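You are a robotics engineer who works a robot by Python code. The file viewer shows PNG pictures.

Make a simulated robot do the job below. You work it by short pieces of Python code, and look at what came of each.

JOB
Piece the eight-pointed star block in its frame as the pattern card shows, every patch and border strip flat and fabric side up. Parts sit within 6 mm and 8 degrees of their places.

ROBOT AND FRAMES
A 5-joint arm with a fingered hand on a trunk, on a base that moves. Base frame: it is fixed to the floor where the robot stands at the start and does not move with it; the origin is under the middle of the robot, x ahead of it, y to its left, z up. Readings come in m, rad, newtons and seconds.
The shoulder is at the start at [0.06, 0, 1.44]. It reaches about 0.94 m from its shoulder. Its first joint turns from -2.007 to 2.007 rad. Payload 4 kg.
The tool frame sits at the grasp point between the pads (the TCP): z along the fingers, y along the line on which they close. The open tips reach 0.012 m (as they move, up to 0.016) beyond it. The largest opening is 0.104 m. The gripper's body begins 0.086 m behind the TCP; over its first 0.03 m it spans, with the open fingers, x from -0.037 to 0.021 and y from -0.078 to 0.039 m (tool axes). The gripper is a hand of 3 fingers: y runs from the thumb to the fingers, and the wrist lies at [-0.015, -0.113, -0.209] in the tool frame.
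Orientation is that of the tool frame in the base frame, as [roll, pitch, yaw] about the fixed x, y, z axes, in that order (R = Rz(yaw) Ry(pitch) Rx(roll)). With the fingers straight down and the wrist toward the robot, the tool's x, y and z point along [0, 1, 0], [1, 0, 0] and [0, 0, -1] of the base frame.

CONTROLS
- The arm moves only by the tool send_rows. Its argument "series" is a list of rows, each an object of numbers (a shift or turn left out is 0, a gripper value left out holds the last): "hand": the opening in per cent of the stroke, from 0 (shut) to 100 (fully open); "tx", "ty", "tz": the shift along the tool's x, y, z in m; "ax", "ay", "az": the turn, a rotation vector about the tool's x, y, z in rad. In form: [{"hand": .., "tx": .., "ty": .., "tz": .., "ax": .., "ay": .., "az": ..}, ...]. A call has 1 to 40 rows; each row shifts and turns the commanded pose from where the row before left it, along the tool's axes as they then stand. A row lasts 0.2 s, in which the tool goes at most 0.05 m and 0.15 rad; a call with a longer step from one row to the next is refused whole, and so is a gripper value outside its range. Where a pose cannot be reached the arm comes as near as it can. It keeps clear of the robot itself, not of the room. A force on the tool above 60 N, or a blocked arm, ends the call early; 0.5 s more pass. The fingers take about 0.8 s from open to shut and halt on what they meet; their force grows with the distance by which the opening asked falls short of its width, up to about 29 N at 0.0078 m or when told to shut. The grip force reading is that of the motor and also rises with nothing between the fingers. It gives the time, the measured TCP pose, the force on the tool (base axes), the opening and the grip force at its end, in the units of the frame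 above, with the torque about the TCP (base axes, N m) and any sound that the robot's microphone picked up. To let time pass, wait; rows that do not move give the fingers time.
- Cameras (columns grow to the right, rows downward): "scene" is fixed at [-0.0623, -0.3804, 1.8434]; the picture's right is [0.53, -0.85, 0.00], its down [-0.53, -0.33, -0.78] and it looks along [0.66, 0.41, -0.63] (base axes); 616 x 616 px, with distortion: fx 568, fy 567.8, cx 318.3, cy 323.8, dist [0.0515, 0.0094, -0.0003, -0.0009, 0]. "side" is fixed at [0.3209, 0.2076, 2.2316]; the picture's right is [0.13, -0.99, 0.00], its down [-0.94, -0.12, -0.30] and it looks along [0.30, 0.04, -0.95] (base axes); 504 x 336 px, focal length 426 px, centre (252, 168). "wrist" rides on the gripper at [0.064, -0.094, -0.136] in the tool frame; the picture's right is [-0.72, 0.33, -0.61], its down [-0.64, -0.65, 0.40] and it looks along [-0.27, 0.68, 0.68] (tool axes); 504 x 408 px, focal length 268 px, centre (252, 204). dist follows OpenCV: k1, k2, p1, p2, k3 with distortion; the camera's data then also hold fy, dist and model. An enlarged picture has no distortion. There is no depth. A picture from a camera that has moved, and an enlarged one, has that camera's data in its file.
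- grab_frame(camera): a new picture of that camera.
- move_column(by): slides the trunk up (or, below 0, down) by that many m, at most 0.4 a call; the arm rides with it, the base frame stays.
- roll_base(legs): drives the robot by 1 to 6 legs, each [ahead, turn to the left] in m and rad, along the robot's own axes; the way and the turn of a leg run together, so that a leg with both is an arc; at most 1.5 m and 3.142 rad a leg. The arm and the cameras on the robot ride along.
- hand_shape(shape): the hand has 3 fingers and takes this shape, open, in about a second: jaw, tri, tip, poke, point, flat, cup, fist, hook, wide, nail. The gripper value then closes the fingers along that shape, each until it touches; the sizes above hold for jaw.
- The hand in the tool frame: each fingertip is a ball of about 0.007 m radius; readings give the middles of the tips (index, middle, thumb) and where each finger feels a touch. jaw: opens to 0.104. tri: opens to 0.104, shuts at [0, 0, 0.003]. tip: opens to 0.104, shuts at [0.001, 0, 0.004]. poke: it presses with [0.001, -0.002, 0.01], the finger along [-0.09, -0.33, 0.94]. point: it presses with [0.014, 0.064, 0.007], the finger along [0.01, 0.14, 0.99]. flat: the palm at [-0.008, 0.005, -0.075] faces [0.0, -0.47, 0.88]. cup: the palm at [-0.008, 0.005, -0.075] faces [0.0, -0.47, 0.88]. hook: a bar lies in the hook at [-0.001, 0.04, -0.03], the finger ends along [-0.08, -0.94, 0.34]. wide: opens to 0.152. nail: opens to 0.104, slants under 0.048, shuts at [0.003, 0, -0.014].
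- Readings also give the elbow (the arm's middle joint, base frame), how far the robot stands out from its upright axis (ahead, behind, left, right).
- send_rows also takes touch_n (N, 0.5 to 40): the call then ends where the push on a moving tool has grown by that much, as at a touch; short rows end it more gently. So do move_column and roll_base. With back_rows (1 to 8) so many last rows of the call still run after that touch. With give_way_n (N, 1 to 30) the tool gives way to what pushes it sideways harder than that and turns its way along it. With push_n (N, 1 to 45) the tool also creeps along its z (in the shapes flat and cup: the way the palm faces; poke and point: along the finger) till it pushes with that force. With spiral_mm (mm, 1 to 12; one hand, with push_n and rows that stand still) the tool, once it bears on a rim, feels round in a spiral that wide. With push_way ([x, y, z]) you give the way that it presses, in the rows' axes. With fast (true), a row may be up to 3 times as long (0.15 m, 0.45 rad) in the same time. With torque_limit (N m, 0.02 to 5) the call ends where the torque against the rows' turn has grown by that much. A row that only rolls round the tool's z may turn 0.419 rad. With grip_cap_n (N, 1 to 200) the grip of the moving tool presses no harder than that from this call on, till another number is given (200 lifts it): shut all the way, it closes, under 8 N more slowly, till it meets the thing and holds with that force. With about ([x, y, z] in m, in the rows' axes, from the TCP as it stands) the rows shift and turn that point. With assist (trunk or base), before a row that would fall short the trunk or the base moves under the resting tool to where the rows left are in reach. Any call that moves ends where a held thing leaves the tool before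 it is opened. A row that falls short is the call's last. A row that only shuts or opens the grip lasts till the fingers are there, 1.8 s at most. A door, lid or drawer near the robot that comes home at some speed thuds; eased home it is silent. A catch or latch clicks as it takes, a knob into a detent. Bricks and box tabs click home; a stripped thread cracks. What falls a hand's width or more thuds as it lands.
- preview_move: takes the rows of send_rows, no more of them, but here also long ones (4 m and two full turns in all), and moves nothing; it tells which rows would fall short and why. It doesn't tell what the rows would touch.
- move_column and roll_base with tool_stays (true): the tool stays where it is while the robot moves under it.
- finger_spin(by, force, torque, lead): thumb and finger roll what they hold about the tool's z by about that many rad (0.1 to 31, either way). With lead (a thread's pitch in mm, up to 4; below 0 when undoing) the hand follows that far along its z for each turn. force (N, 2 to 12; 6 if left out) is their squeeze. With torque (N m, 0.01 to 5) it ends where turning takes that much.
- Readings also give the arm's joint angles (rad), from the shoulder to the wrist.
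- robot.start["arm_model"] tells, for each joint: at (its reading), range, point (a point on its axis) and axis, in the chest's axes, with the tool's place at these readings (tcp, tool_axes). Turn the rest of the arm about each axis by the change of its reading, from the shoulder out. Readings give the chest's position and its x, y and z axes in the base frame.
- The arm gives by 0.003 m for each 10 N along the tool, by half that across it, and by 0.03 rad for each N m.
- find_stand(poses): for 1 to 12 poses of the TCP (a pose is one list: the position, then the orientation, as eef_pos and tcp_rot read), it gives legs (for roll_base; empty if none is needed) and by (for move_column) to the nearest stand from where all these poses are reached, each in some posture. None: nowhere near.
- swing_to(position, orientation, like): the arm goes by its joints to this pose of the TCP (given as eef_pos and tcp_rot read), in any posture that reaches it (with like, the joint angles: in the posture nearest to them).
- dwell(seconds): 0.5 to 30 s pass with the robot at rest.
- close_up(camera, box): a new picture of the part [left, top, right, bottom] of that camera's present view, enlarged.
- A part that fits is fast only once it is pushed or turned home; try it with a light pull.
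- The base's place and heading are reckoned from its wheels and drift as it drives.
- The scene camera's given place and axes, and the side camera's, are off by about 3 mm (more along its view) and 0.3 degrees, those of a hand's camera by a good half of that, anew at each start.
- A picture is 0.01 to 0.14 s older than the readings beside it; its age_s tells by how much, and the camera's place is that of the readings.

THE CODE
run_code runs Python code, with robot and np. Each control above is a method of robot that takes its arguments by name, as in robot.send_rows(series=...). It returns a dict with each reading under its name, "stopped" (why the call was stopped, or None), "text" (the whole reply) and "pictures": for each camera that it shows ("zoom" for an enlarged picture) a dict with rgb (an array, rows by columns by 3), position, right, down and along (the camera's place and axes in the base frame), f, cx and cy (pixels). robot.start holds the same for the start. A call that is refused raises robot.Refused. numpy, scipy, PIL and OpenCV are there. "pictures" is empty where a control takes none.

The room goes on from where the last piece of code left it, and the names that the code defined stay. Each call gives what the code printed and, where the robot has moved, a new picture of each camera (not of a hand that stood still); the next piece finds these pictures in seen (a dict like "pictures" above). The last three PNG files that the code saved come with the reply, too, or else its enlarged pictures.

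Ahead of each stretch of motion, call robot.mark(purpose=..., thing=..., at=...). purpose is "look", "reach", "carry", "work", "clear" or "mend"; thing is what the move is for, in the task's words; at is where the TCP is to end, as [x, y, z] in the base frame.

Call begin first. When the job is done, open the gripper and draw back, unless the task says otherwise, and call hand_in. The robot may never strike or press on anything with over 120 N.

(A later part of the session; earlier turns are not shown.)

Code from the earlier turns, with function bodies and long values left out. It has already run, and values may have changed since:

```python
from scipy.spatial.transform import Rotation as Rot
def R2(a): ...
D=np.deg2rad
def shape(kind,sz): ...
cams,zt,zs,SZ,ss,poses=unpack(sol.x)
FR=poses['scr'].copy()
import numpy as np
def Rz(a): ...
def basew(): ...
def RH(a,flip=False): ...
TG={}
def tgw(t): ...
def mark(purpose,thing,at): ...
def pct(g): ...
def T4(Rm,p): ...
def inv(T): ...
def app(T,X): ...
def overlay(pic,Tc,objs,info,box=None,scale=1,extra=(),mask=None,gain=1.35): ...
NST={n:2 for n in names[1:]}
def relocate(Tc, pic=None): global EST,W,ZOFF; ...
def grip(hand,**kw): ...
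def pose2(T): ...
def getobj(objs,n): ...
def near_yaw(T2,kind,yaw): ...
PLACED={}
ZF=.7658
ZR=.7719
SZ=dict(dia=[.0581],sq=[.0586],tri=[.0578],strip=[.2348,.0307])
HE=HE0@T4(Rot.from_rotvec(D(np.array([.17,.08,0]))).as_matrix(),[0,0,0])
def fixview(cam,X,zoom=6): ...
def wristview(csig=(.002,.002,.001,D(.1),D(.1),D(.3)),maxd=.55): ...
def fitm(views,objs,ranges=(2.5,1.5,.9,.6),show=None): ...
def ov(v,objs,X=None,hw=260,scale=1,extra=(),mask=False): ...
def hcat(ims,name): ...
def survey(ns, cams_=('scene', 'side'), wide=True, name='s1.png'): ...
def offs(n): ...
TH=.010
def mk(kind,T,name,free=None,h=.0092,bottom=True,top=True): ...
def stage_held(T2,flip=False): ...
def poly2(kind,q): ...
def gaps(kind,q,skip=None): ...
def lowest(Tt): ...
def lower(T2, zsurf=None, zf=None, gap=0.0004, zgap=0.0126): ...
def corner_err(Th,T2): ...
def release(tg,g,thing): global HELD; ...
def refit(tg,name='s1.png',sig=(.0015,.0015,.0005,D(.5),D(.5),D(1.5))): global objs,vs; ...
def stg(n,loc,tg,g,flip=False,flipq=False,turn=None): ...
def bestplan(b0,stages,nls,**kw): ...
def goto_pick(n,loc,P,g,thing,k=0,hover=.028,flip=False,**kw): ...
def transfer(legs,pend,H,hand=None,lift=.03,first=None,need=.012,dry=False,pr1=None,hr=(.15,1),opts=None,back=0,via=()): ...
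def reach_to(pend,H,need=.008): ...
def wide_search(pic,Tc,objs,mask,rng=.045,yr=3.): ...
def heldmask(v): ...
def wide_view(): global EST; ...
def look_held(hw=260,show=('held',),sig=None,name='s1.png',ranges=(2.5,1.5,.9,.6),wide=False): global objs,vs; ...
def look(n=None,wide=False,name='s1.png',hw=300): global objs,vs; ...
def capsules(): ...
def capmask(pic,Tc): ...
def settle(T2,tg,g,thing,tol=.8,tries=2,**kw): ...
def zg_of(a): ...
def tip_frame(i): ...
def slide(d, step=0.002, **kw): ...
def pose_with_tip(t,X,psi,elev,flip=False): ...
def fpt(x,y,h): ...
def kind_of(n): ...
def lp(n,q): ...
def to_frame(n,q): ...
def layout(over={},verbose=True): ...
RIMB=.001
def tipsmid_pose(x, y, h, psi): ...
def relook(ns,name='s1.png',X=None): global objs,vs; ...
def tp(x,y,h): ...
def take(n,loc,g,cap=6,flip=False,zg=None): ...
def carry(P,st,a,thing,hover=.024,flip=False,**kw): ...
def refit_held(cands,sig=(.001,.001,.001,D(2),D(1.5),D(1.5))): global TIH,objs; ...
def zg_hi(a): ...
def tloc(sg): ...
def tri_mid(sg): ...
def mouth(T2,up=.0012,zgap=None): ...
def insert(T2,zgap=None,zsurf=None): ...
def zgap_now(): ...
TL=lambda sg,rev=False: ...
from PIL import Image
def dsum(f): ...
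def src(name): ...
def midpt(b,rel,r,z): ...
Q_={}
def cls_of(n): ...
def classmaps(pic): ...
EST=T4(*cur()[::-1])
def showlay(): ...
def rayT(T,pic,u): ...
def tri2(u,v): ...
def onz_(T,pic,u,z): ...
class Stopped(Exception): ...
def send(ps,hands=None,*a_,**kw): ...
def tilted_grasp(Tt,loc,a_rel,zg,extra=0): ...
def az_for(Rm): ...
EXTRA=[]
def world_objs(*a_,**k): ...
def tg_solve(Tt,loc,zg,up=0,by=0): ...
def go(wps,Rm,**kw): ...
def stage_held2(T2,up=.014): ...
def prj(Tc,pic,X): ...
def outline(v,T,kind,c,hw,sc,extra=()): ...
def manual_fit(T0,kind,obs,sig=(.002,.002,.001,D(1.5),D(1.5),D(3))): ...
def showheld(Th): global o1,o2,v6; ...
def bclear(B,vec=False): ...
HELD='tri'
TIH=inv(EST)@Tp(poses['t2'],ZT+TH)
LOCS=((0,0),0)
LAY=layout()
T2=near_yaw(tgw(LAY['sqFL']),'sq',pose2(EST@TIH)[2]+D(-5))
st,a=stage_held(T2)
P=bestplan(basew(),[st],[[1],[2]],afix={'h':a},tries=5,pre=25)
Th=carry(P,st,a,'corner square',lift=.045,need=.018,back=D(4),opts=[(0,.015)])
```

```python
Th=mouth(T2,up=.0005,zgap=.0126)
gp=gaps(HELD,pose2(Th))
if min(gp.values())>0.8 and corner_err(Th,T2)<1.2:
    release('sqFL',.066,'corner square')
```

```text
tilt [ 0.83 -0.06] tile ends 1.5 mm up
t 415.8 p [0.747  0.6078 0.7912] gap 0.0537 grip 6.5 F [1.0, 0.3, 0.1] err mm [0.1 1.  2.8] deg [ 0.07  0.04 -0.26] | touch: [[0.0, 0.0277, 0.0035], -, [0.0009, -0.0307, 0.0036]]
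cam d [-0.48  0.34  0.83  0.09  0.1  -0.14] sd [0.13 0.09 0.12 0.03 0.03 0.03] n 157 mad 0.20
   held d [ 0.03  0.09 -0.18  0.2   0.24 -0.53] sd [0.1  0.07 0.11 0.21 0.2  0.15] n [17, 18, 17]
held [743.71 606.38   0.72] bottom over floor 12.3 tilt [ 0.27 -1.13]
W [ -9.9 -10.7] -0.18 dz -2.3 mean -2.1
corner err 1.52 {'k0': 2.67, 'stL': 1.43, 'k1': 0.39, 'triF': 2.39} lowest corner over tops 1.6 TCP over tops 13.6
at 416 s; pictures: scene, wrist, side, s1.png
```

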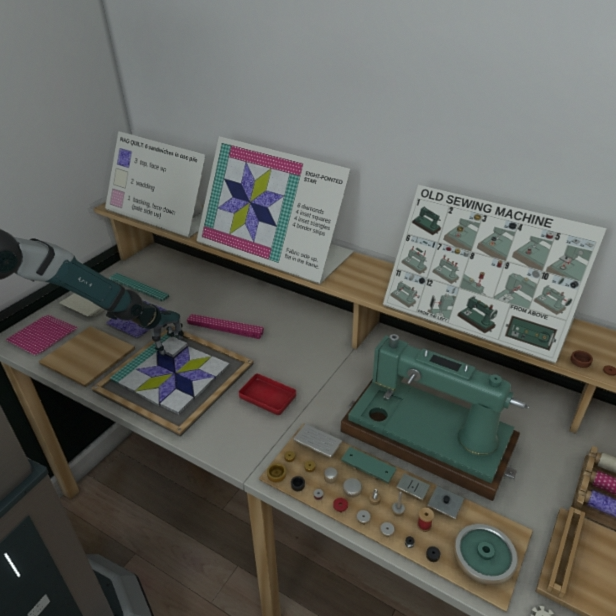

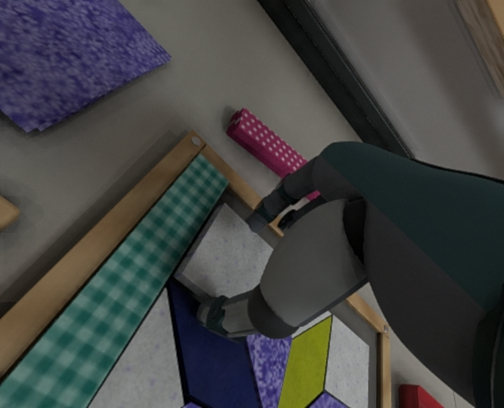

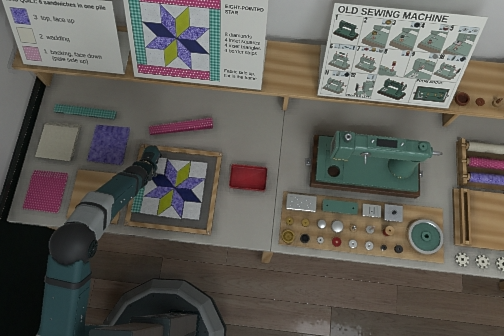

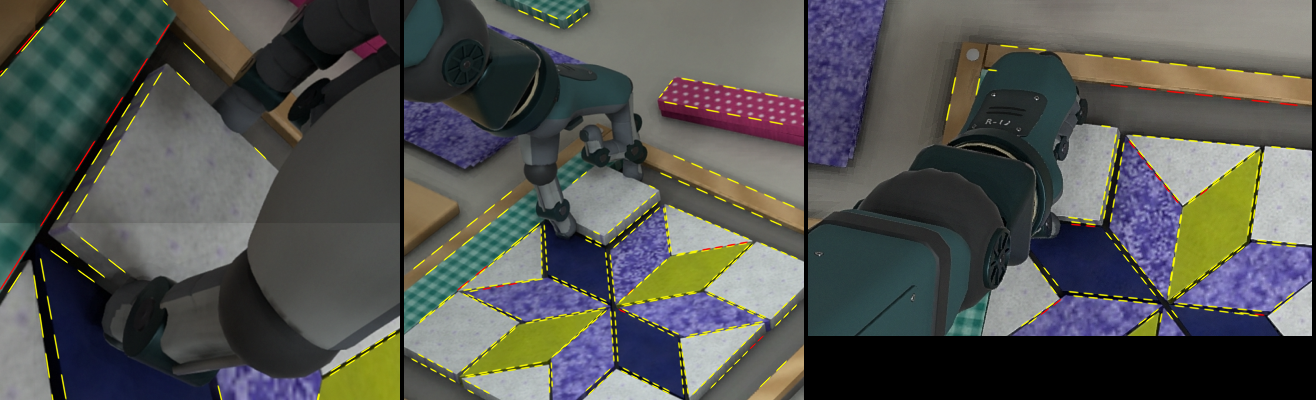

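```python
Th=insert(T2,zgap=.0124)
gp=gaps(HELD,pose2(Th))
if min(gp.values())>0.7 and corner_err(Th,T2)<1.4:
    release('sqFL',.066,'corner square')
```

```text
tilt [ 0.61 -0.04] tile ends 11.1 mm up
t 416.3 p [0.7476 0.6077 0.788 ] gap 0.0537 grip 6.2 F [-0.2, 1.0, -0.3] err mm [ 0.8  1.1 -0.2] deg [ 0.09  0.02 -0.1 ] | touch: [[0.0004, 0.0274, 0.0041], -, [0.0013, -0.0308, 0.0035]]
cam d [ 0.22 -0.24  0.23  0.12  0.11 -0.25] sd [0.13 0.09 0.12 0.02 0.03 0.03] n 156 mad 0.22
   held d [ 0.06 -0.04 -0.08 -0.15 -0.03 -0.03] sd [0.1  0.06 0.11 0.2  0.19 0.14] n [17, 19, 17]
held [744.37 605.57   1.13] bottom over floor 10.9 tilt [ 0.04 -0.59]
W [-10.8 -10.5] -0.28 dz -2.3 mean -2.2
corner err 0.51 {'k0': 2.05, 'stL': 2.31, 'k1': 1.24, 'triF': 1.77} lowest corner over tops 0.6 TCP over tops 12.3
t 417.6 p [0.7477 0.6066 0.7881] gap 0.0654 grip 0.1 F [-0.2, 0.7, 0.4] err mm [1.1 0.2 0.1] deg [-0.04 -0.09  0.07]
tips [-0.0004, 0.0395, 0.0035] [0.0004, -0.0406, 0.0031]
cam d [-0.   -0.15  0.07 -0.02 -0.02  0.06] sd [0.13 0.09 0.12 0.02 0.03 0.03] n 150 mad 0.17
   sqFL d [ 0.14  0.29 -0.04  0.13 -0.08 -0.19] sd [0.08 0.06 0.09 0.16 0.15 0.14] n [13, 18, 12]
W [-10.2 -11.1] -0.23 dz -2.3 mean -2.2
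sqFL off [ 0.65 -0.44 -0.14] z -0.0 tilt [-0.08 -0.13] {'k0': 2.24, 'stL': 2.07, 'k1': 1.3, 'triF': 1.96}
at 418 s; pictures: scene, wrist, side, s1.png
```

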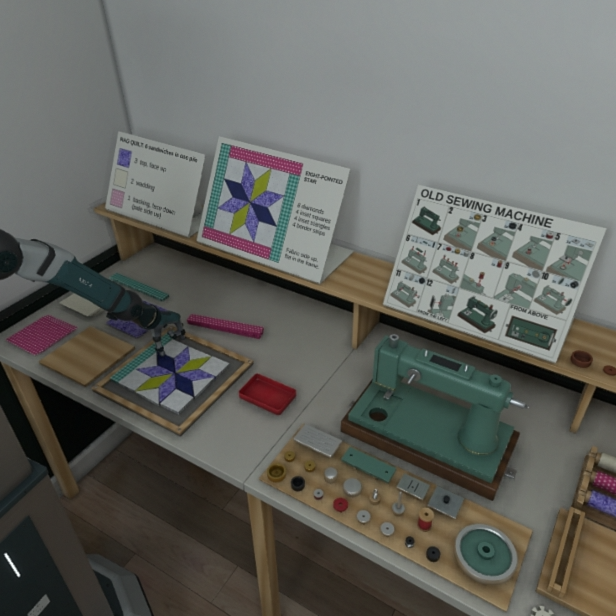

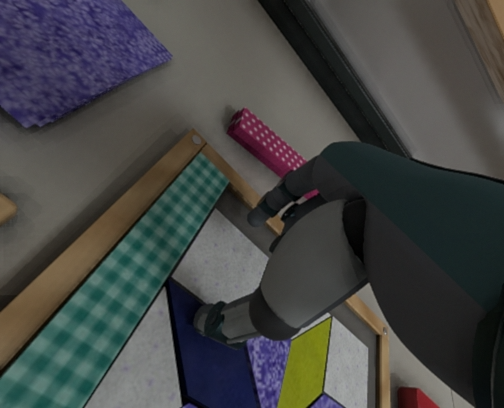

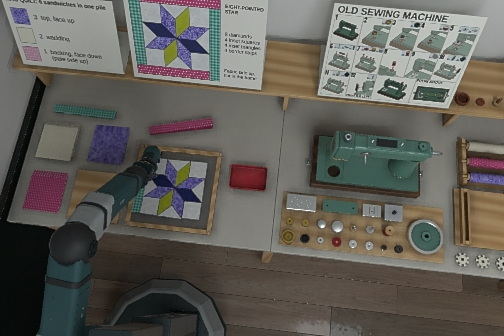

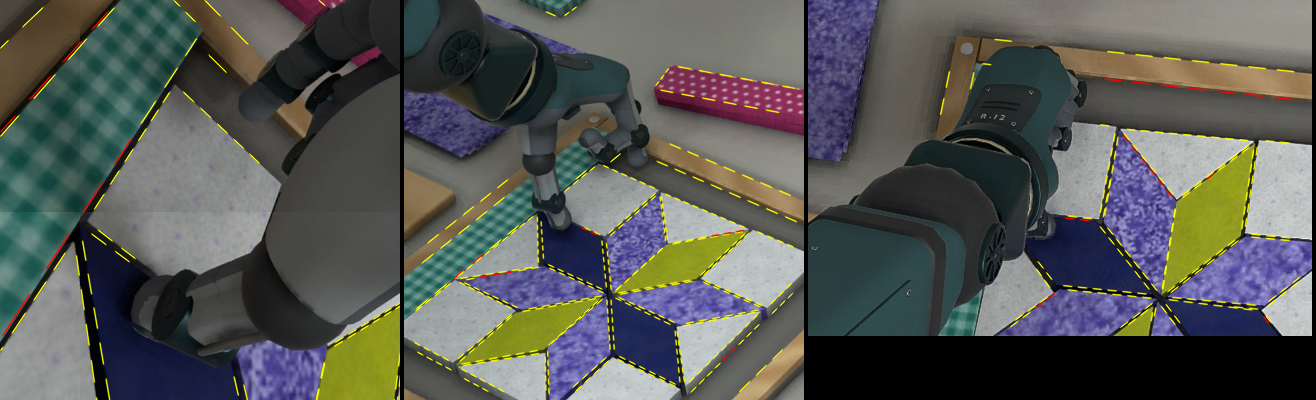

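```python
survey(['pk'],wide=False)
print({k:np.round(TG[k],4) for k in TG if k.startswith('st')})
def edges():
    out={}
    for k,(kind,q) in PLACED.items():
        X=(poly2(kind,q)-FR[:2])@R2(FR[2])*1000; out[k]=X
    return out
E_=edges()
for nm,ax,sg in [('near',0,-1),('far',0,1),('right',1,-1),('left',1,1)]:
    print(nm,sorted([(round(float((sg*X[:,ax]).max()),1),k,int(X[(sg*X[:,ax]).argmax(),1-ax])) for k,X in E_.items() if (sg*X[:,ax]).max()>99],reverse=True))
print(RIMB if 'RIMB' in globals() else '')
LOCP=((0,0),D(90))
sa=stg('pk',LOCP,'stN','s',turn=D(-15)); print([np.degrees(s[1]) for s in sa])
P=bestplan(basew(),sa,[[1,1],[2,1],[1,2]],tries=5,pre=25)
```

```text
pk d [0.04 0.04 0.   0.   0.   0.06] sd [0.09 0.12 0.   0.   0.   0.07] n [21, 29]
pk [0.9074 0.5516] -74.03
{'stF': array([ 0.1184, -0.016 ,  1.5708]), 'stL': array([0.016 , 0.1184, 3.1416]), 'stN': array([-0.1184,  0.016 ,  4.7124]), 'stR': array([-0.016 , -0.1184,  0.    ])}
near [(106.5, 'triN', -42), (104.4, 'k3', 41), (103.4, 'sqNL', 44), (103.1, 'sqNR', -44), (102.0, 'stL', 103), (101.0, 'k4', -40)]
far [(132.8, 'stL', 133), (104.3, 'sqFR', -102), (103.1, 'triF', -41), (102.4, 'sqFL', 101), (101.0, 'k7', -41), (100.7, 'k0', 40)]
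right [(104.0, 'triR', -40), (103.4, 'sqNR', -102), (103.4, 'sqFR', 45), (102.8, 'k6', 44), (101.5, 'k5', -42)]
left [(134.3, 'stL', -101), (102.7, 'triL', -43), (102.7, 'sqNL', -102), (102.4, 'k1', 41), (101.4, 'sqFL', 43)]
0.001
[np.float64(15.974468409687828), np.float64(1.0728886566313707)]
[1, 1] cost 0.46 a {'s': -18} [(0.01, -26)] -> (0.10 0.59 h68) al-6 r0.66 | [(0.07, 0)] -> (0.13 0.65 h68) al-21 r0.31
[2, 1] cost 0.58 a {'s': -19} [(-0.0, -15), (0.01, -9)] -> (0.11 0.59 h70) al-6 r0.66 | [(0.07, 0)] -> (0.13 0.66 h70) al-21 r0.31
[1, 2] cost 0.59 a {'s': -18} [(0.01, -26)] -> (0.10 0.59 h68) al-6 r0.66 | [(0.03, 0), (0.03, 0)] -> (0.13 0.65 h68) al-21 r0.31
at 418 s; pictures: s1.png
```

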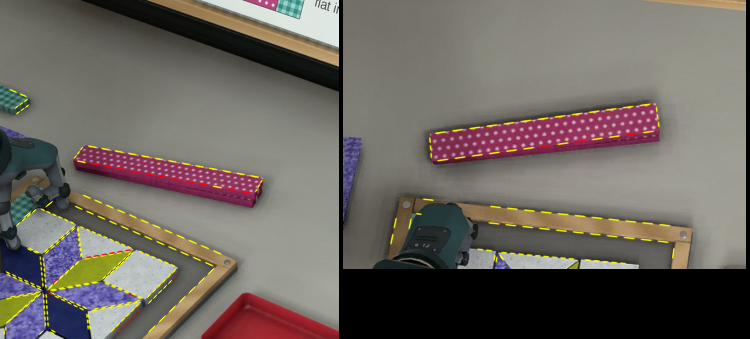

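```python
for a_ in [0,-5,-10,-14]:
    try: Q_[a_]=bestplan(basew(),sa,[[1,1],[2,1]],afix={'s':D(a_)},tries=5,pre=25)
    except ValueError: pass
Image.fromarray(np.zeros((8,8,3),np.uint8)).save('s.png')
```

```text
[1, 1] no plan
[2, 1] cost 0.92 a {'s': 0} [(-0.05, 9), (-0.28, 1)] -> (0.18 0.27 h104) al15 r0.66 | [(0.21, -1)] -> (0.13 0.46 h103) al1 r0.33
[1, 1] no plan
[2, 1] cost 0.80 a {'s': -5} [(-0.03, 9), (-0.2, -1)] -> (0.16 0.36 h103) al9 r0.66 | [(0.17, -4)] -> (0.13 0.52 h98) al-5 r0.33
[1, 1] no plan
[2, 1] cost 0.70 a {'s': -10} [(-0.13, 2), (-0.01, -20)] -> (0.12 0.45 h77) al2 r0.66 | [(0.12, 1)] -> (0.14 0.57 h77) al-11 r0.29
[1, 1] cost 0.59 a {'s': -14} [(-0.06, -45)] -> (0.09 0.53 h49) al-1 r0.66 | [(0.09, 16)] -> (0.14 0.61 h65) al-16 r0.29
[2, 1] cost 0.61 a {'s': -14} [(-0.06, -3), (-0.0, -21)] -> (0.11 0.52 h71) al-1 r0.66 | [(0.09, 0)] -> (0.14 0.61 h71) al-16 r0.30
at 418 s; pictures: s.png
```

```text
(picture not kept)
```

```python
P=Q_[-5]
goto_pick('pk',LOCP,P,.044,'pink border strip',need=.02)
look('pk',wide=True,hw=500)
```

```text
transfer (0, 0) (0.087, 3, 'shelf') (0.067, 3, 'shelf') rows 6 legs [(-0.031, 9.4), (-0.201, -1.5)]
t 419.3 p [0.8747 0.6719 0.8075] gap 0.0432 grip 0.0 F [0.1, -0.5, -0.5] err mm [ 0.2  0.3 -0.6] deg [-0.07  0.2   0.03]
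t 421.8 p [0.9083 0.5572 0.8081] gap 0.0439 grip 0.0 F [0.5, 0.9, 0.4]
base [0.1554 0.3649] 103.0
wide [-2.2  8. ] 0.6 score 50 of 294 pts
cam d [ 2.77 -6.34 -1.68 -0.02  0.02 -0.63] sd [0.32 1.84 0.66 0.12 0.11 0.14] n 22 mad 0.11
   pk d [ 0.78  0.19  0.    0.    0.   -0.04] sd [0.43 0.49 0.   0.   0.   0.15] n [16]
cam d [ 0.03 -1.11 -0.08 -0.01 -0.01 -0.02] sd [0.26 0.63 0.46 0.1  0.09 0.11] n 23 mad 0.13
   pk d [ 0.49  0.08  0.    0.    0.   -0.04] sd [0.16 0.49 0.   0.   0.   0.12] n [19]
W [-10.2 -10.6] -0.26 dz -3.5 mean -2.4
base [0.1556 0.3653] 103.0 clear [0.131 0.479 0.448 0.116]
at 422 s; pictures: scene, wrist, side, s1.png
```

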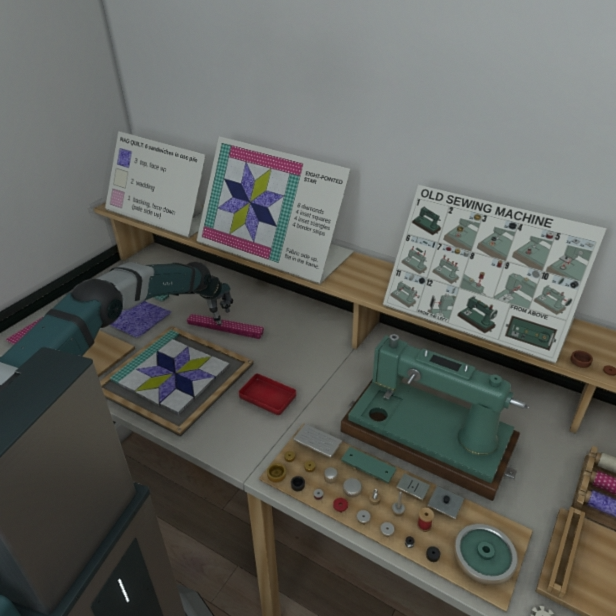

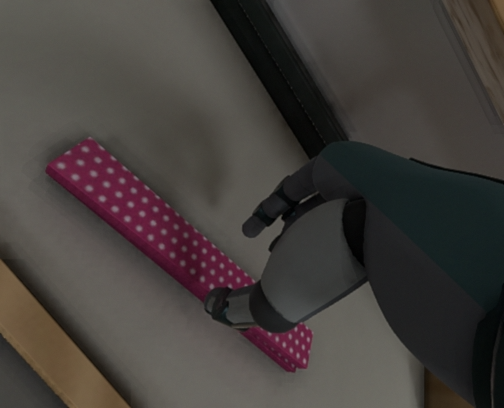

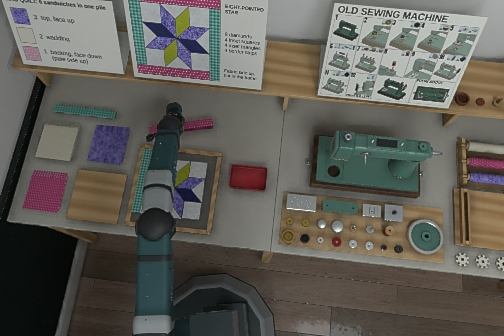

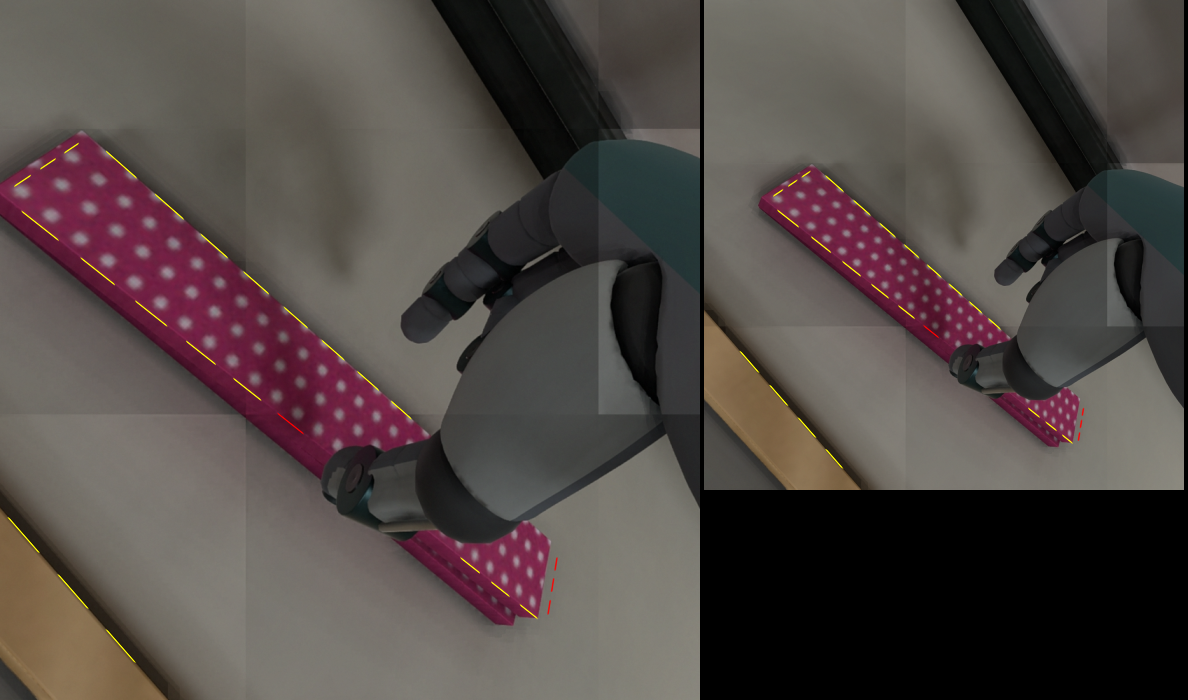

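```python
poses['pk']=np.array([0.9074,0.5516,D(-74.03)])
E0=EST.copy(); v=wristview(csig=(.002,.002,.001,D(.1),D(.1),D(.3))); ax=np.r_[R2(poses['pk'][2])@[1,0],0]; res_=[]
for s in [0,.002,.004,.006]:
    ob=world_objs(); v['Tc']=T4(np.eye(3),s*ax)@E0@HE; fitm([v],ob,show=['pk'],ranges=(1.5,1,.7,.6)); res_.append((getobj(ob,'pk')['cnt'],s,v['Tc'].copy(),ob,dict(v)))
    print(s,res_[-1][0],(v['Tc']@inv(HE))[:3,3])
b=max(res_,key=lambda x:x[0]); objs=b[3]; vs=[b[4]]; relocate(b[2],v['pic'])
hcat([overlay(v['pic'],b[2],objs,b[4]['m'],[100,350,1000,1200],1.0)],'s1.png')
```

```text
cam d [-0.01 -0.09 -0.03 -0.   -0.01  0.  ] sd [0.26 0.63 0.46 0.1  0.09 0.11] n 22 mad 0.10
   pk d [ 0.45  0.02  0.    0.    0.   -0.03] sd [0.16 0.49 0.   0.   0.   0.12] n [18]
0 18 [0.9083 0.5563 0.8063]
cam d [-0.53 -0.51  0.09 -0.01 -0.    0.01] sd [0.25 0.61 0.46 0.1  0.09 0.11] n 23 mad 0.09
   pk d [-0.11  0.03  0.    0.    0.   -0.02] sd [0.15 0.49 0.   0.   0.   0.12] n [19]
0.002 19 [0.9084 0.554  0.8064]
cam d [-1.25  1.13  1.87 -0.17  0.02 -0.01] sd [0.26 0.62 0.3  0.09 0.09 0.11] n 26 mad 0.37
   pk d [ 0.5  -0.05  0.    0.    0.   -0.02] sd [0.1  0.49 0.   0.   0.   0.12] n [22]
0.004 22 [0.9081 0.5533 0.8083]
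cam d [-0.58  0.2   0.07 -0.   -0.    0.01] sd [0.65 0.9  0.46 0.09 0.09 0.23] n 19 mad 0.14
   pk d [ 0.04 -0.01  0.    0.    0.   -0.02] sd [0.49 0.49 0.   0.   0.   0.24] n [19]
0.006 19 [0.9094 0.5509 0.8064]
W [-10.5 -13.5] -0.28 dz -1.5 mean -2.3
at 422 s; pictures: s1.png
```

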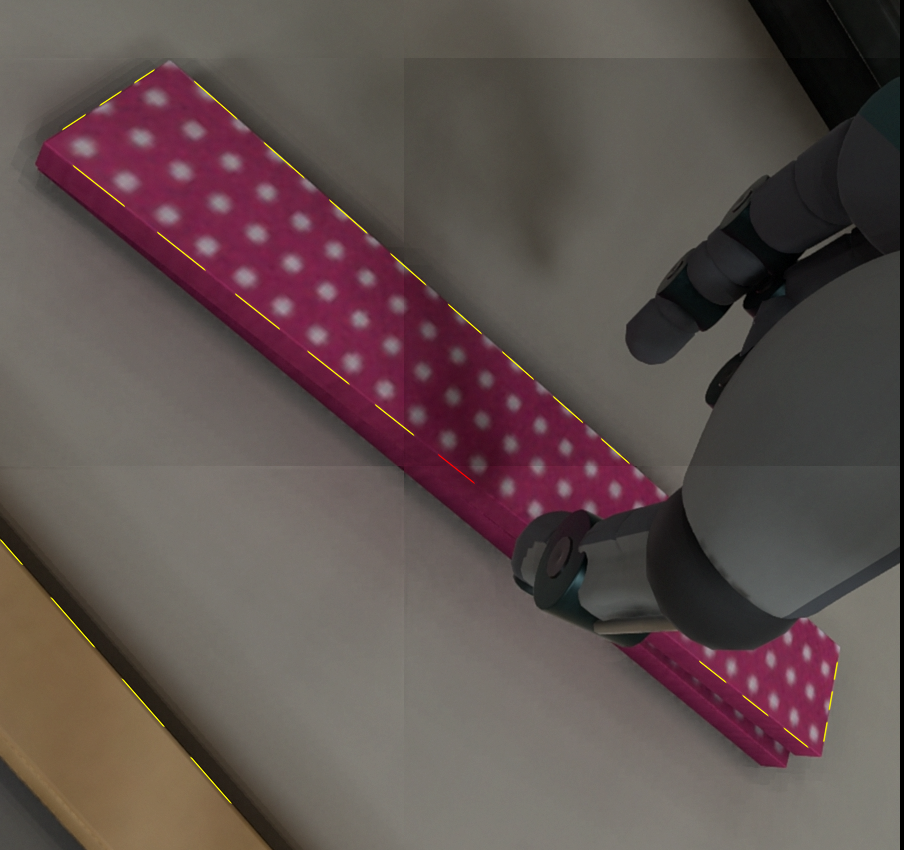

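```python
Th=take('pk',LOCP,.044,zg=.0022)
print(TIH[:3,3],NST,(inv(Th)@EST)[:3,3])
```

```text
a -5.3 [[(6.7, 'pk'), (105.5, 'frame'), (146.5, 'stL')], [(7.2, 'pk'), (48.4, 'frame'), (96.5, 'triF')]] (0.09, 2, 'shelf')
t 423.7 p [0.9071 0.5518 0.78  ] gap 0.0439 grip 0.0 F [0.8, -0.5, -0.9] err mm [-0.6  0.   0. ] deg [ 0.2   0.02 -0.19]
t 425.2 p [0.9071 0.5518 0.7799] gap 0.0268 grip 6.2 F [-0.5, -0.1, 0.4] err mm [-0.5  0.  -0.1] deg [ 0.17  0.02 -0.16] | touch: [[-0.0002, 0.0137, 0.0042], -, [-0.0008, -0.0175, 0.0035]]
tips [0.0006, 0.0188, 0.0045] [0.0, -0.0226, 0.0027]
cam d [-0.33  0.51  0.94 -0.08  0.04 -0.28] sd [0.22 0.41 0.37 0.09 0.1  0.08] n 45 mad 0.38
   pk d [-1.08 -0.09  0.    0.    0.    0.07] sd [0.14 0.27 0.   0.   0.   0.09] n [6, 20, 2]
   held d [-1.74 -0.38  0.5   0.12 -0.02  0.23] sd [0.12 0.14 0.18 0.12 0.25 0.09] n [28, 24, 18]
held [905.17 550.55 -74.08] bottom over floor 3.4 tilt [ 0.05 -0.04]
W [-10.1 -12.4] -0.33 dz -1.0 mean -2.1
[-0.0003 -0.002   0.0017] {'sq1': 0, 'sq2': 0, 'p1': 0, 'p2': 0, 'g': 0, 'n': 0, 't1': 0, 't2': 0, 'pk': 1, 'tl': 1, 'tmp': 0} [-0.0005  0.002   0.0017]
at 425 s; pictures: scene, wrist, side, s1.png
```

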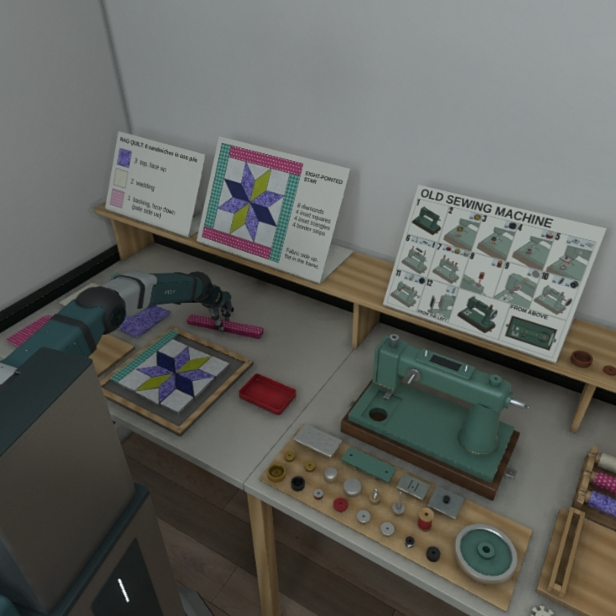

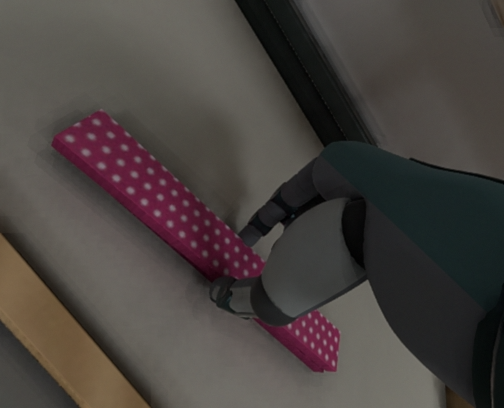

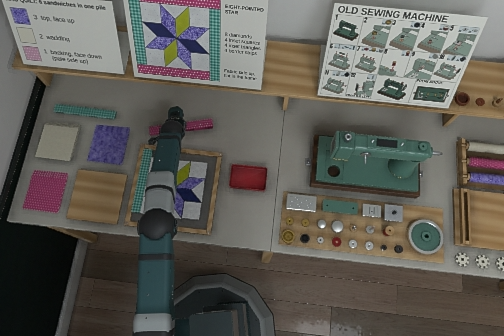

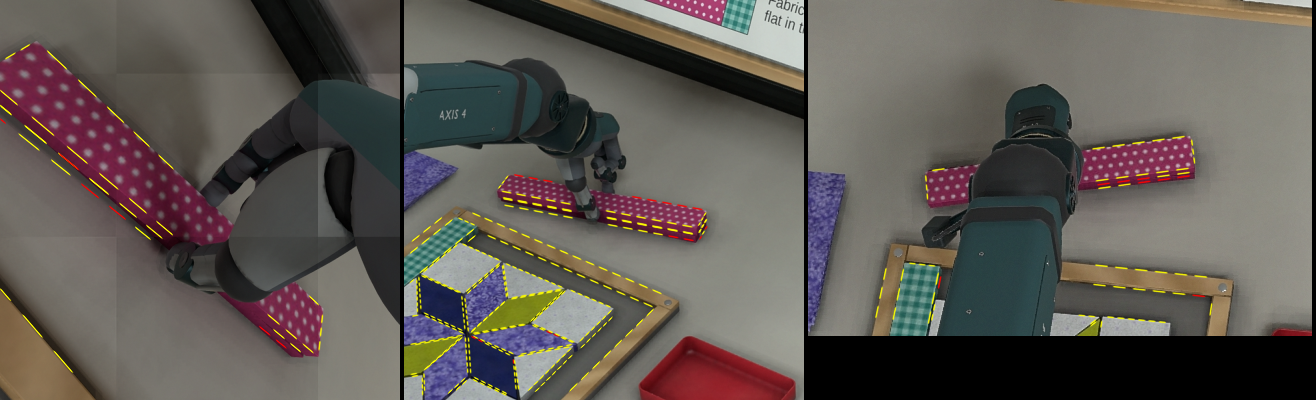

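```python
T2=near_yaw(tgw(np.array([-.1241,.0148,D(270)])),'strip',pose2(EST@TIH)[2]+D(-15)); print(np.degrees(T2[2]-pose2(EST@TIH)[2]),gaps('strip',T2))
st,a=stage_held(T2)
P=bestplan(basew(),[st],[[1],[2]],afix={'h':a},tries=5,pre=25)
Th=carry(P,st,a,'pink border strip',hover=.027)
```

```text
-14.843906057379591 {'k3': 4.39, 'triN': 2.23, 'rimN': -4.73, 'rimL': 2.52}
[1] cost 0.29 a {'h': -5} [(0.16, -5)] -> (0.13 0.52 h98) al-6 r0.32
[2] cost 0.42 a {'h': -5} [(0.07, -3), (0.09, -2)] -> (0.13 0.52 h98) al-6 r0.32
transfer (0, 0) (0.017, 19, 'tray') (0.098, 16, 'tray') rows 11 legs [(0.163, -4.9)]
t 427.9 p [0.5788 0.4198 0.8069] gap 0.0268 grip 6.2 F [-0.5, -0.4, 0.0] err mm [ 2.1 -1.5 -0.9] deg [-0.16 -0.11  0.1 ] | touch: [[-0.0001, 0.0139, 0.0041], -, [-0.0004, -0.0171, 0.0025]]
t 429.6 p [0.5544 0.5374 0.8059] gap 0.0268 grip 5.7 F [0.0, 0.0, -0.2] | touch: [[0.0, 0.0136, 0.0035], -, [-0.0007, -0.0167, 0.0025]]
base [0.1241 0.513 ] 97.8
wide [-2.2  3.6] 0.4 score 358 of 1557 pts
cam d [ 0.83  1.07 -0.34  0.03  0.   -0.17] sd [0.11 0.24 0.23 0.05 0.03 0.03] n 286 mad 0.30
   pk d [ 0.06  0.65  0.    0.    0.   -2.2 ] sd [0.32 0.18 0.   0.   0.   0.2 ] n [29]
W [-8.9 -9.8] -0.11 dz -2.2 mean -2.2
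cam d [-0.    0.12  0.49 -0.06  0.07  0.  ] sd [0.06 0.15 0.12 0.03 0.02 0.02] n 336 mad 0.30
   pk d [-0.17  0.67  0.    0.    0.   -2.  ] sd [0.21 0.15 0.   0.   0.   0.15] n [33, 8, 0]
   held d [ 0.03 -0.43  0.46  0.26  0.75  0.25] sd [0.12 0.12 0.17 0.11 0.27 0.08] n [28, 22, 14]
held [550.74 540.93 -88.64] bottom over floor 28.9 tilt [ 0.67 -0.05]
W [-9.  -9.9] -0.1 dz -1.8 mean -2.2
target [548.4436 544.9879 -88.9271] tilt needed [ 0.5913 -0.0599] in hand [-0.0008 -0.0019  0.0013] base [0.1231 0.516  1.7102] [0.2421 0.3677 0.2972 0.1662]
at 430 s; pictures: scene, wrist, side, s1.png
```

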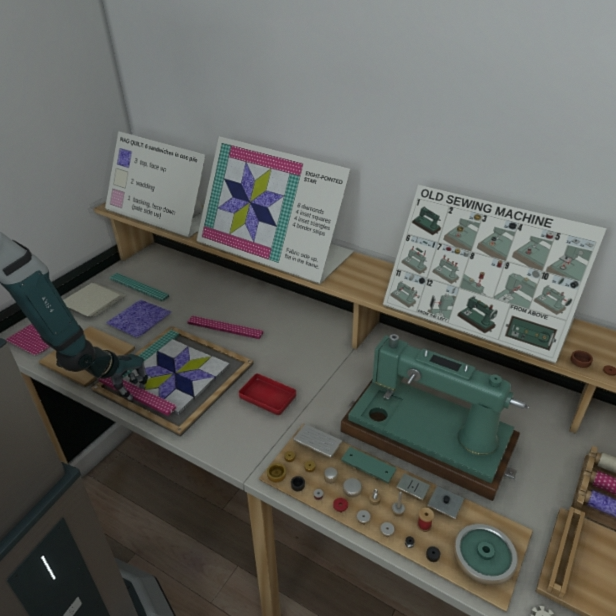

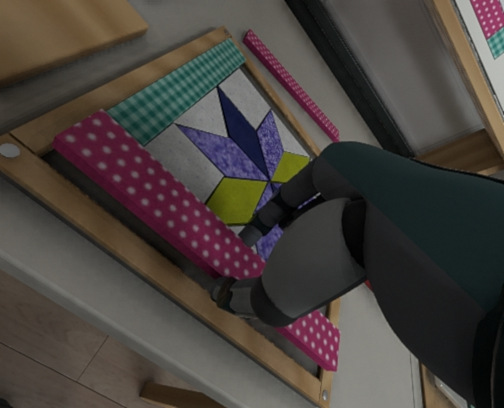

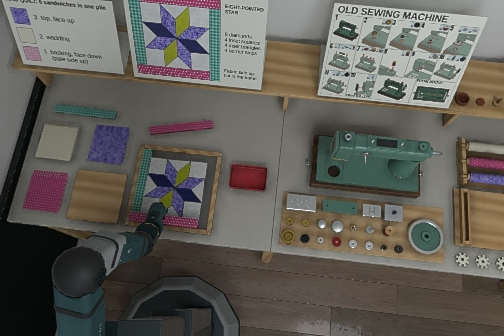

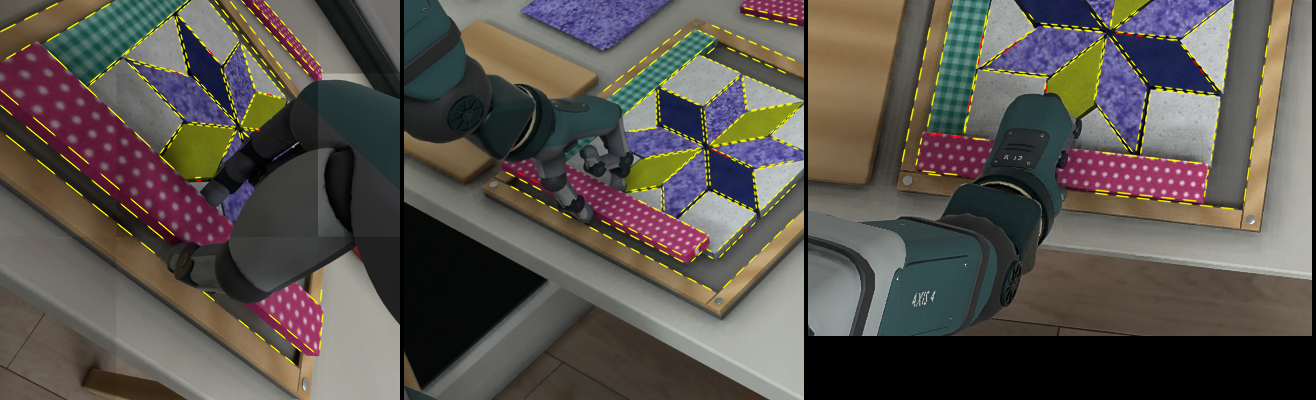

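```python
survey(['pk'],name='s2.png')
lower(T2,zsurf=ZF+TH,zf=ZR,gap=.001,zgap=.0124)
Th=look_held(sig=(.001,.001,.0008,D(1.5),D(1),D(1.2)),hw=500)
print('corner err %.2f'%corner_err(Th,T2),gaps(HELD,pose2(Th)),'lowest over floor %.1f'%((lowest(Th)-ZF)*1000),'TCP over tops %.1f'%((EST[2,3]-ZF-TH)*1000))
dsum(release); dsum(refit)
```

```text
pk d [-0.56 -0.28  0.    0.    0.   -0.41] sd [0.07 0.12 0.   0.   0.   0.06] n [47, 42]
pk [0.9068 0.5528] -76.04
tilt [ 0.59 -0.06] tile ends 5.0 mm up
t 431.5 p [0.5507 0.5482 0.789 ] gap 0.0268 grip 5.7 F [0.4, -0.4, -0.5] err mm [0.4 2.3 0.8] deg [-0.1  -0.03  0.4 ] | touch: [[-0.0005, 0.0142, 0.0032], -, [0.0009, -0.0171, 0.0032]]
cam d [-0.41  0.24  0.09 -0.1   0.06  0.23] sd [0.08 0.13 0.1  0.02 0.02 0.02] n 320 mad 0.28
   held d [-0.23 -0.05  0.28  0.01  0.09 -0.02] sd [0.12 0.11 0.17 0.1  0.28 0.07] n [27, 25, 19]
held [548.03 545.65 -88.67] bottom over floor 11.7 tilt [ 0.09 -0.48]
W [ -9.3 -10. ] -0.18 dz -2.4 mean -2.1
corner err 1.19 {'k3': 4.91, 'triN': 2.37, 'rimN': -5.67, 'rimL': 1.79} lowest over floor 10.7 TCP over tops 12.6

17: mark 'clear' thing EST None 3 build_slice2 3 build_tuple2 binary_subscr build_list0 (0, 0, 0.03) list_extend1 + call3 grip pct g call1 call1 EST TIH @ =>T0 pose2 T0 call1 =>q HELD q build_tuple2 PLACED tg => None =>HELD refit tg call1 return_value

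20: world_objs call0 =>objs getobj objs tg call2 =>o, sig o 'free' => o 'T' binary_subscr None 3 build_slice2 3 build_tuple2 binary_subscr .copy|self call0 =>c, o 'kind' binary_subscr 'strip' bool(!=) pop_jump_if_false 6 jump_forward 4.2 =>zz 
21: wristview call0 fixview 'scene' c, zz call3 fixview 'side' c, zz call3 build_list3 =>vs fitm vs objs tg build_list1 ('show',) call3 relocate vs 0 binary_subscr 'Tc' binary_subscr vs 0 binary_subscr 'pic' binary_subscr call2 
22: o 'kind' binary_subscr pose2 o 'T' binary_subscr call1 build_tuple2 PLACED tg => print tg 'off' offs tg call1 'z %.1f' o 'T' binary_subscr (2, 3) binary_subscr ZF - TH - 1000 * % 'tilt' tilt_of o 'T' binary_subscr call1 gaps PLACED tg binary_subscr 'skip' tg build_map1 call1 call7 
23: hcat ov vs 0 binary_subscr objs c 300 0.6666666666666666 ('scale',) call5 ov vs 1 binary_subscr objs 0.65 ('scale',) call3 ov vs 2 binary_subscr objs call2 build_list3 name call2 return_const0
at 432 s; pictures: scene, wrist, side, s2.png, s1.png
```

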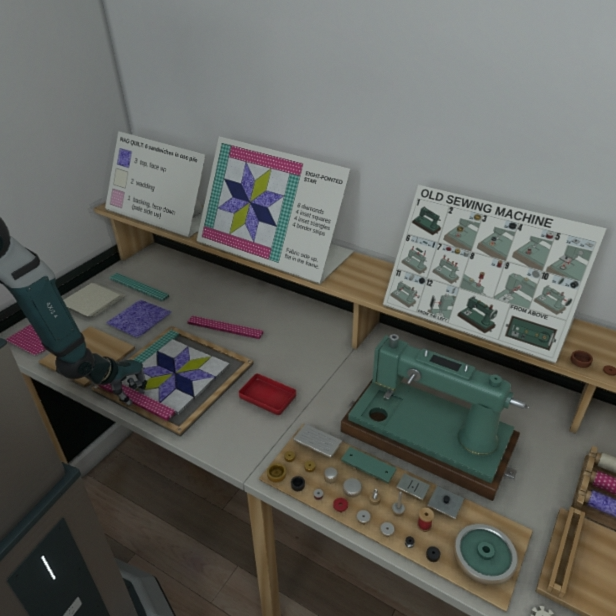

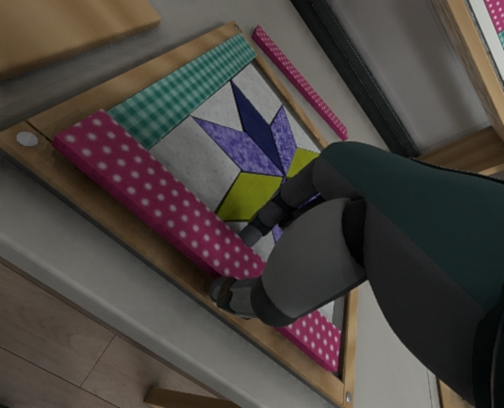

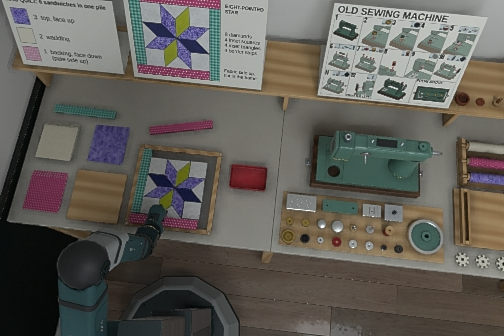

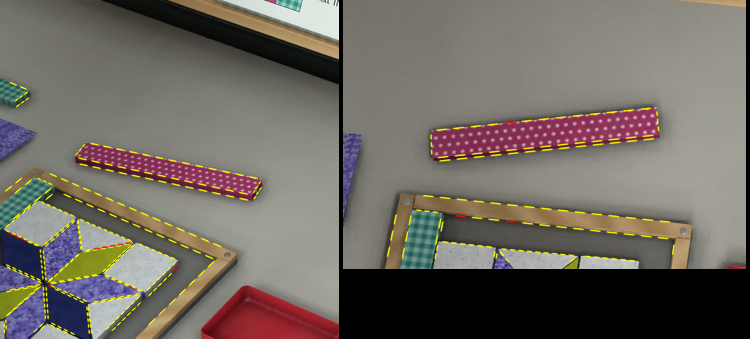

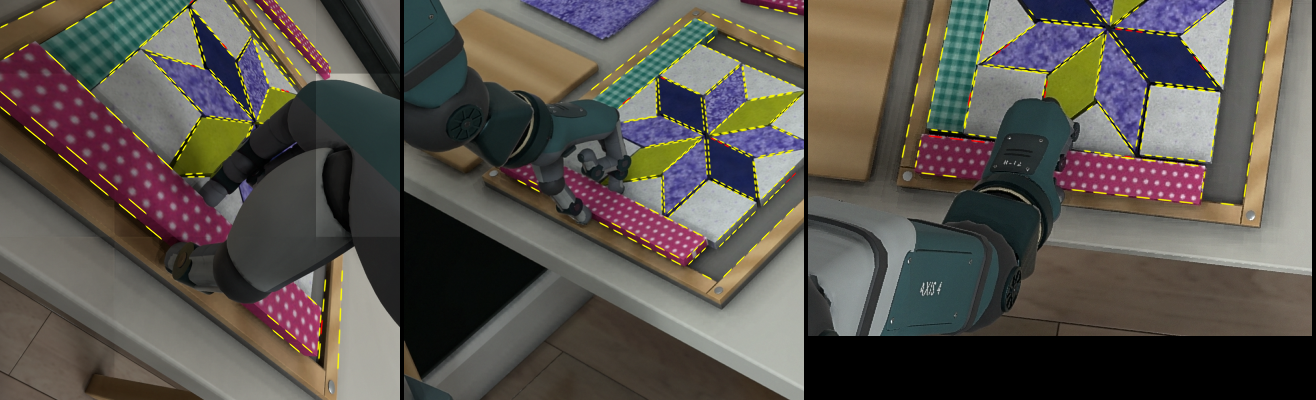

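```python
OUT={'stN':np.array([-1.,0]),'stF':np.array([1.,0]),'stR':np.array([0,-1.])}
def lean_T(q,n,ang):
    o=np.r_[R2(FR[2])@OUT[n],0]; axis=np.cross(o,[0,0,1.]); Rl=Rot.from_rotvec(ang*axis).as_matrix()
    cb=np.r_[q[:2],ZF+.01535*np.sin(ang)]; Rm=Rl@Rz(q[2]); return T4(Rm,cb+Rm@[0,0,TH])
def strip_fit(n,q=None,angs=(0,7,13),name='s1.png'):
    global objs,vs,TS
    if q is None: q=PLACED[n][1] if n in PLACED else pose2(TS@T4(np.eye(3),[0,0,-TH]))
    PLACED.pop(n,None); EXTRA[:]=[]
    c=np.r_[q[:2],ZF+TH]; V=[wristview(),fixview('scene',c,4.2),fixview('side',c,4.2)]; best=None
    for an in angs:
        ob=world_objs()+[mk('strip',lean_T(q,n,D(an)),n,(.0015,.0015,.001,D(3),D(3),D(1)))]; V2=[dict(v,Tc=v['Tc'].copy()) for v in V]
        fitm(V2,ob,show=[n]); 
        if best is None or ob[-1]['cnt']>best[0]: best=(ob[-1]['cnt'],ob,V2)
    objs,vs=best[1:]; relocate(vs[0]['Tc'],vs[0]['pic']); TS=objs[-1]['T'].copy()
    Pp=shape('strip',SZ['strip']); X=app(TS,np.c_[Pp,np.full(4,-TH)]); F=np.c_[(X[:,:2]-FR[:2])@R2(FR[2]),X[:,2]-ZF]*1000
    print(n,'bottom corners (frame mm)',F.round(1).tolist())
    if F[:,2].max()<1.6: PLACED[n]=('strip',pose2(TS)); print('flat; off',offs(n),gaps(*PLACED[n],skip=n))
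    else: EXTRA[:]=[('strip',TS,n,(.001,.001,.001,D(1),D(1),D(1)))]
    hcat([ov(vs[0],objs,c,500,scale=.4),ov(vs[1],objs,scale=.65),ov(vs[2],objs)],name); return F
q0=pose2(EST@TIH)
mark('carry','pink border strip',EST[:3,3]); grip(pct(.040)); HELD=None
F=strip_fit('stN',q0)
print(tip_frame(0),tip_frame(2))
```

```text
t 432.7 p [0.5511 0.5475 0.7891] gap 0.0399 grip 0.1 F [0.2, -0.8, 0.2] err mm [0.9 0.8 0.6] deg [ 0.13 -0.08  0.04]
tips [-0.0001, 0.0269, 0.0047] [-0.0001, -0.0289, 0.0022]
cam d [ 0.07 -0.08  0.01  0.01  0.02  0.03] sd [0.08 0.13 0.1  0.02 0.02 0.02] n 334 mad 0.31
   stN d [ 1.82  1.04 -1.43  0.45 -7.56 -0.25] sd [0.14 0.18 0.22 0.14 0.57 0.08] n [10, 19, 18]
cam d [-0.06 -0.08  0.02  0.02  0.01  0.01] sd [0.07 0.13 0.1  0.02 0.02 0.02] n 344 mad 0.29
   stN d [ 1.4   0.52  0.99 -0.19  4.86 -0.6 ] sd [0.11 0.12 0.17 0.1  0.19 0.08] n [31, 31, 26]
cam d [-0.06 -0.08  0.03  0.02  0.01  0.01] sd [0.07 0.13 0.1  0.02 0.02 0.02] n 344 mad 0.28
   stN d [ 0.38  0.51 -0.41 -0.13 -1.11 -0.6 ] sd [0.11 0.12 0.17 0.1  0.19 0.07] n [31, 31, 26]
W [ -9.1 -10.3] -0.16 dz -2.4 mean -2.1
stN bottom corners (frame mm) [[-109.6, -101.5, 0.0], [-108.2, 133.3, -0.3], [-138.3, 133.4, 6.0], [-139.6, -101.4, 6.3]]
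[-0.0955  0.0158  0.0183] [-0.1512  0.0159  0.0171]
at 433 s; pictures: scene, wrist, side, s1.png
```

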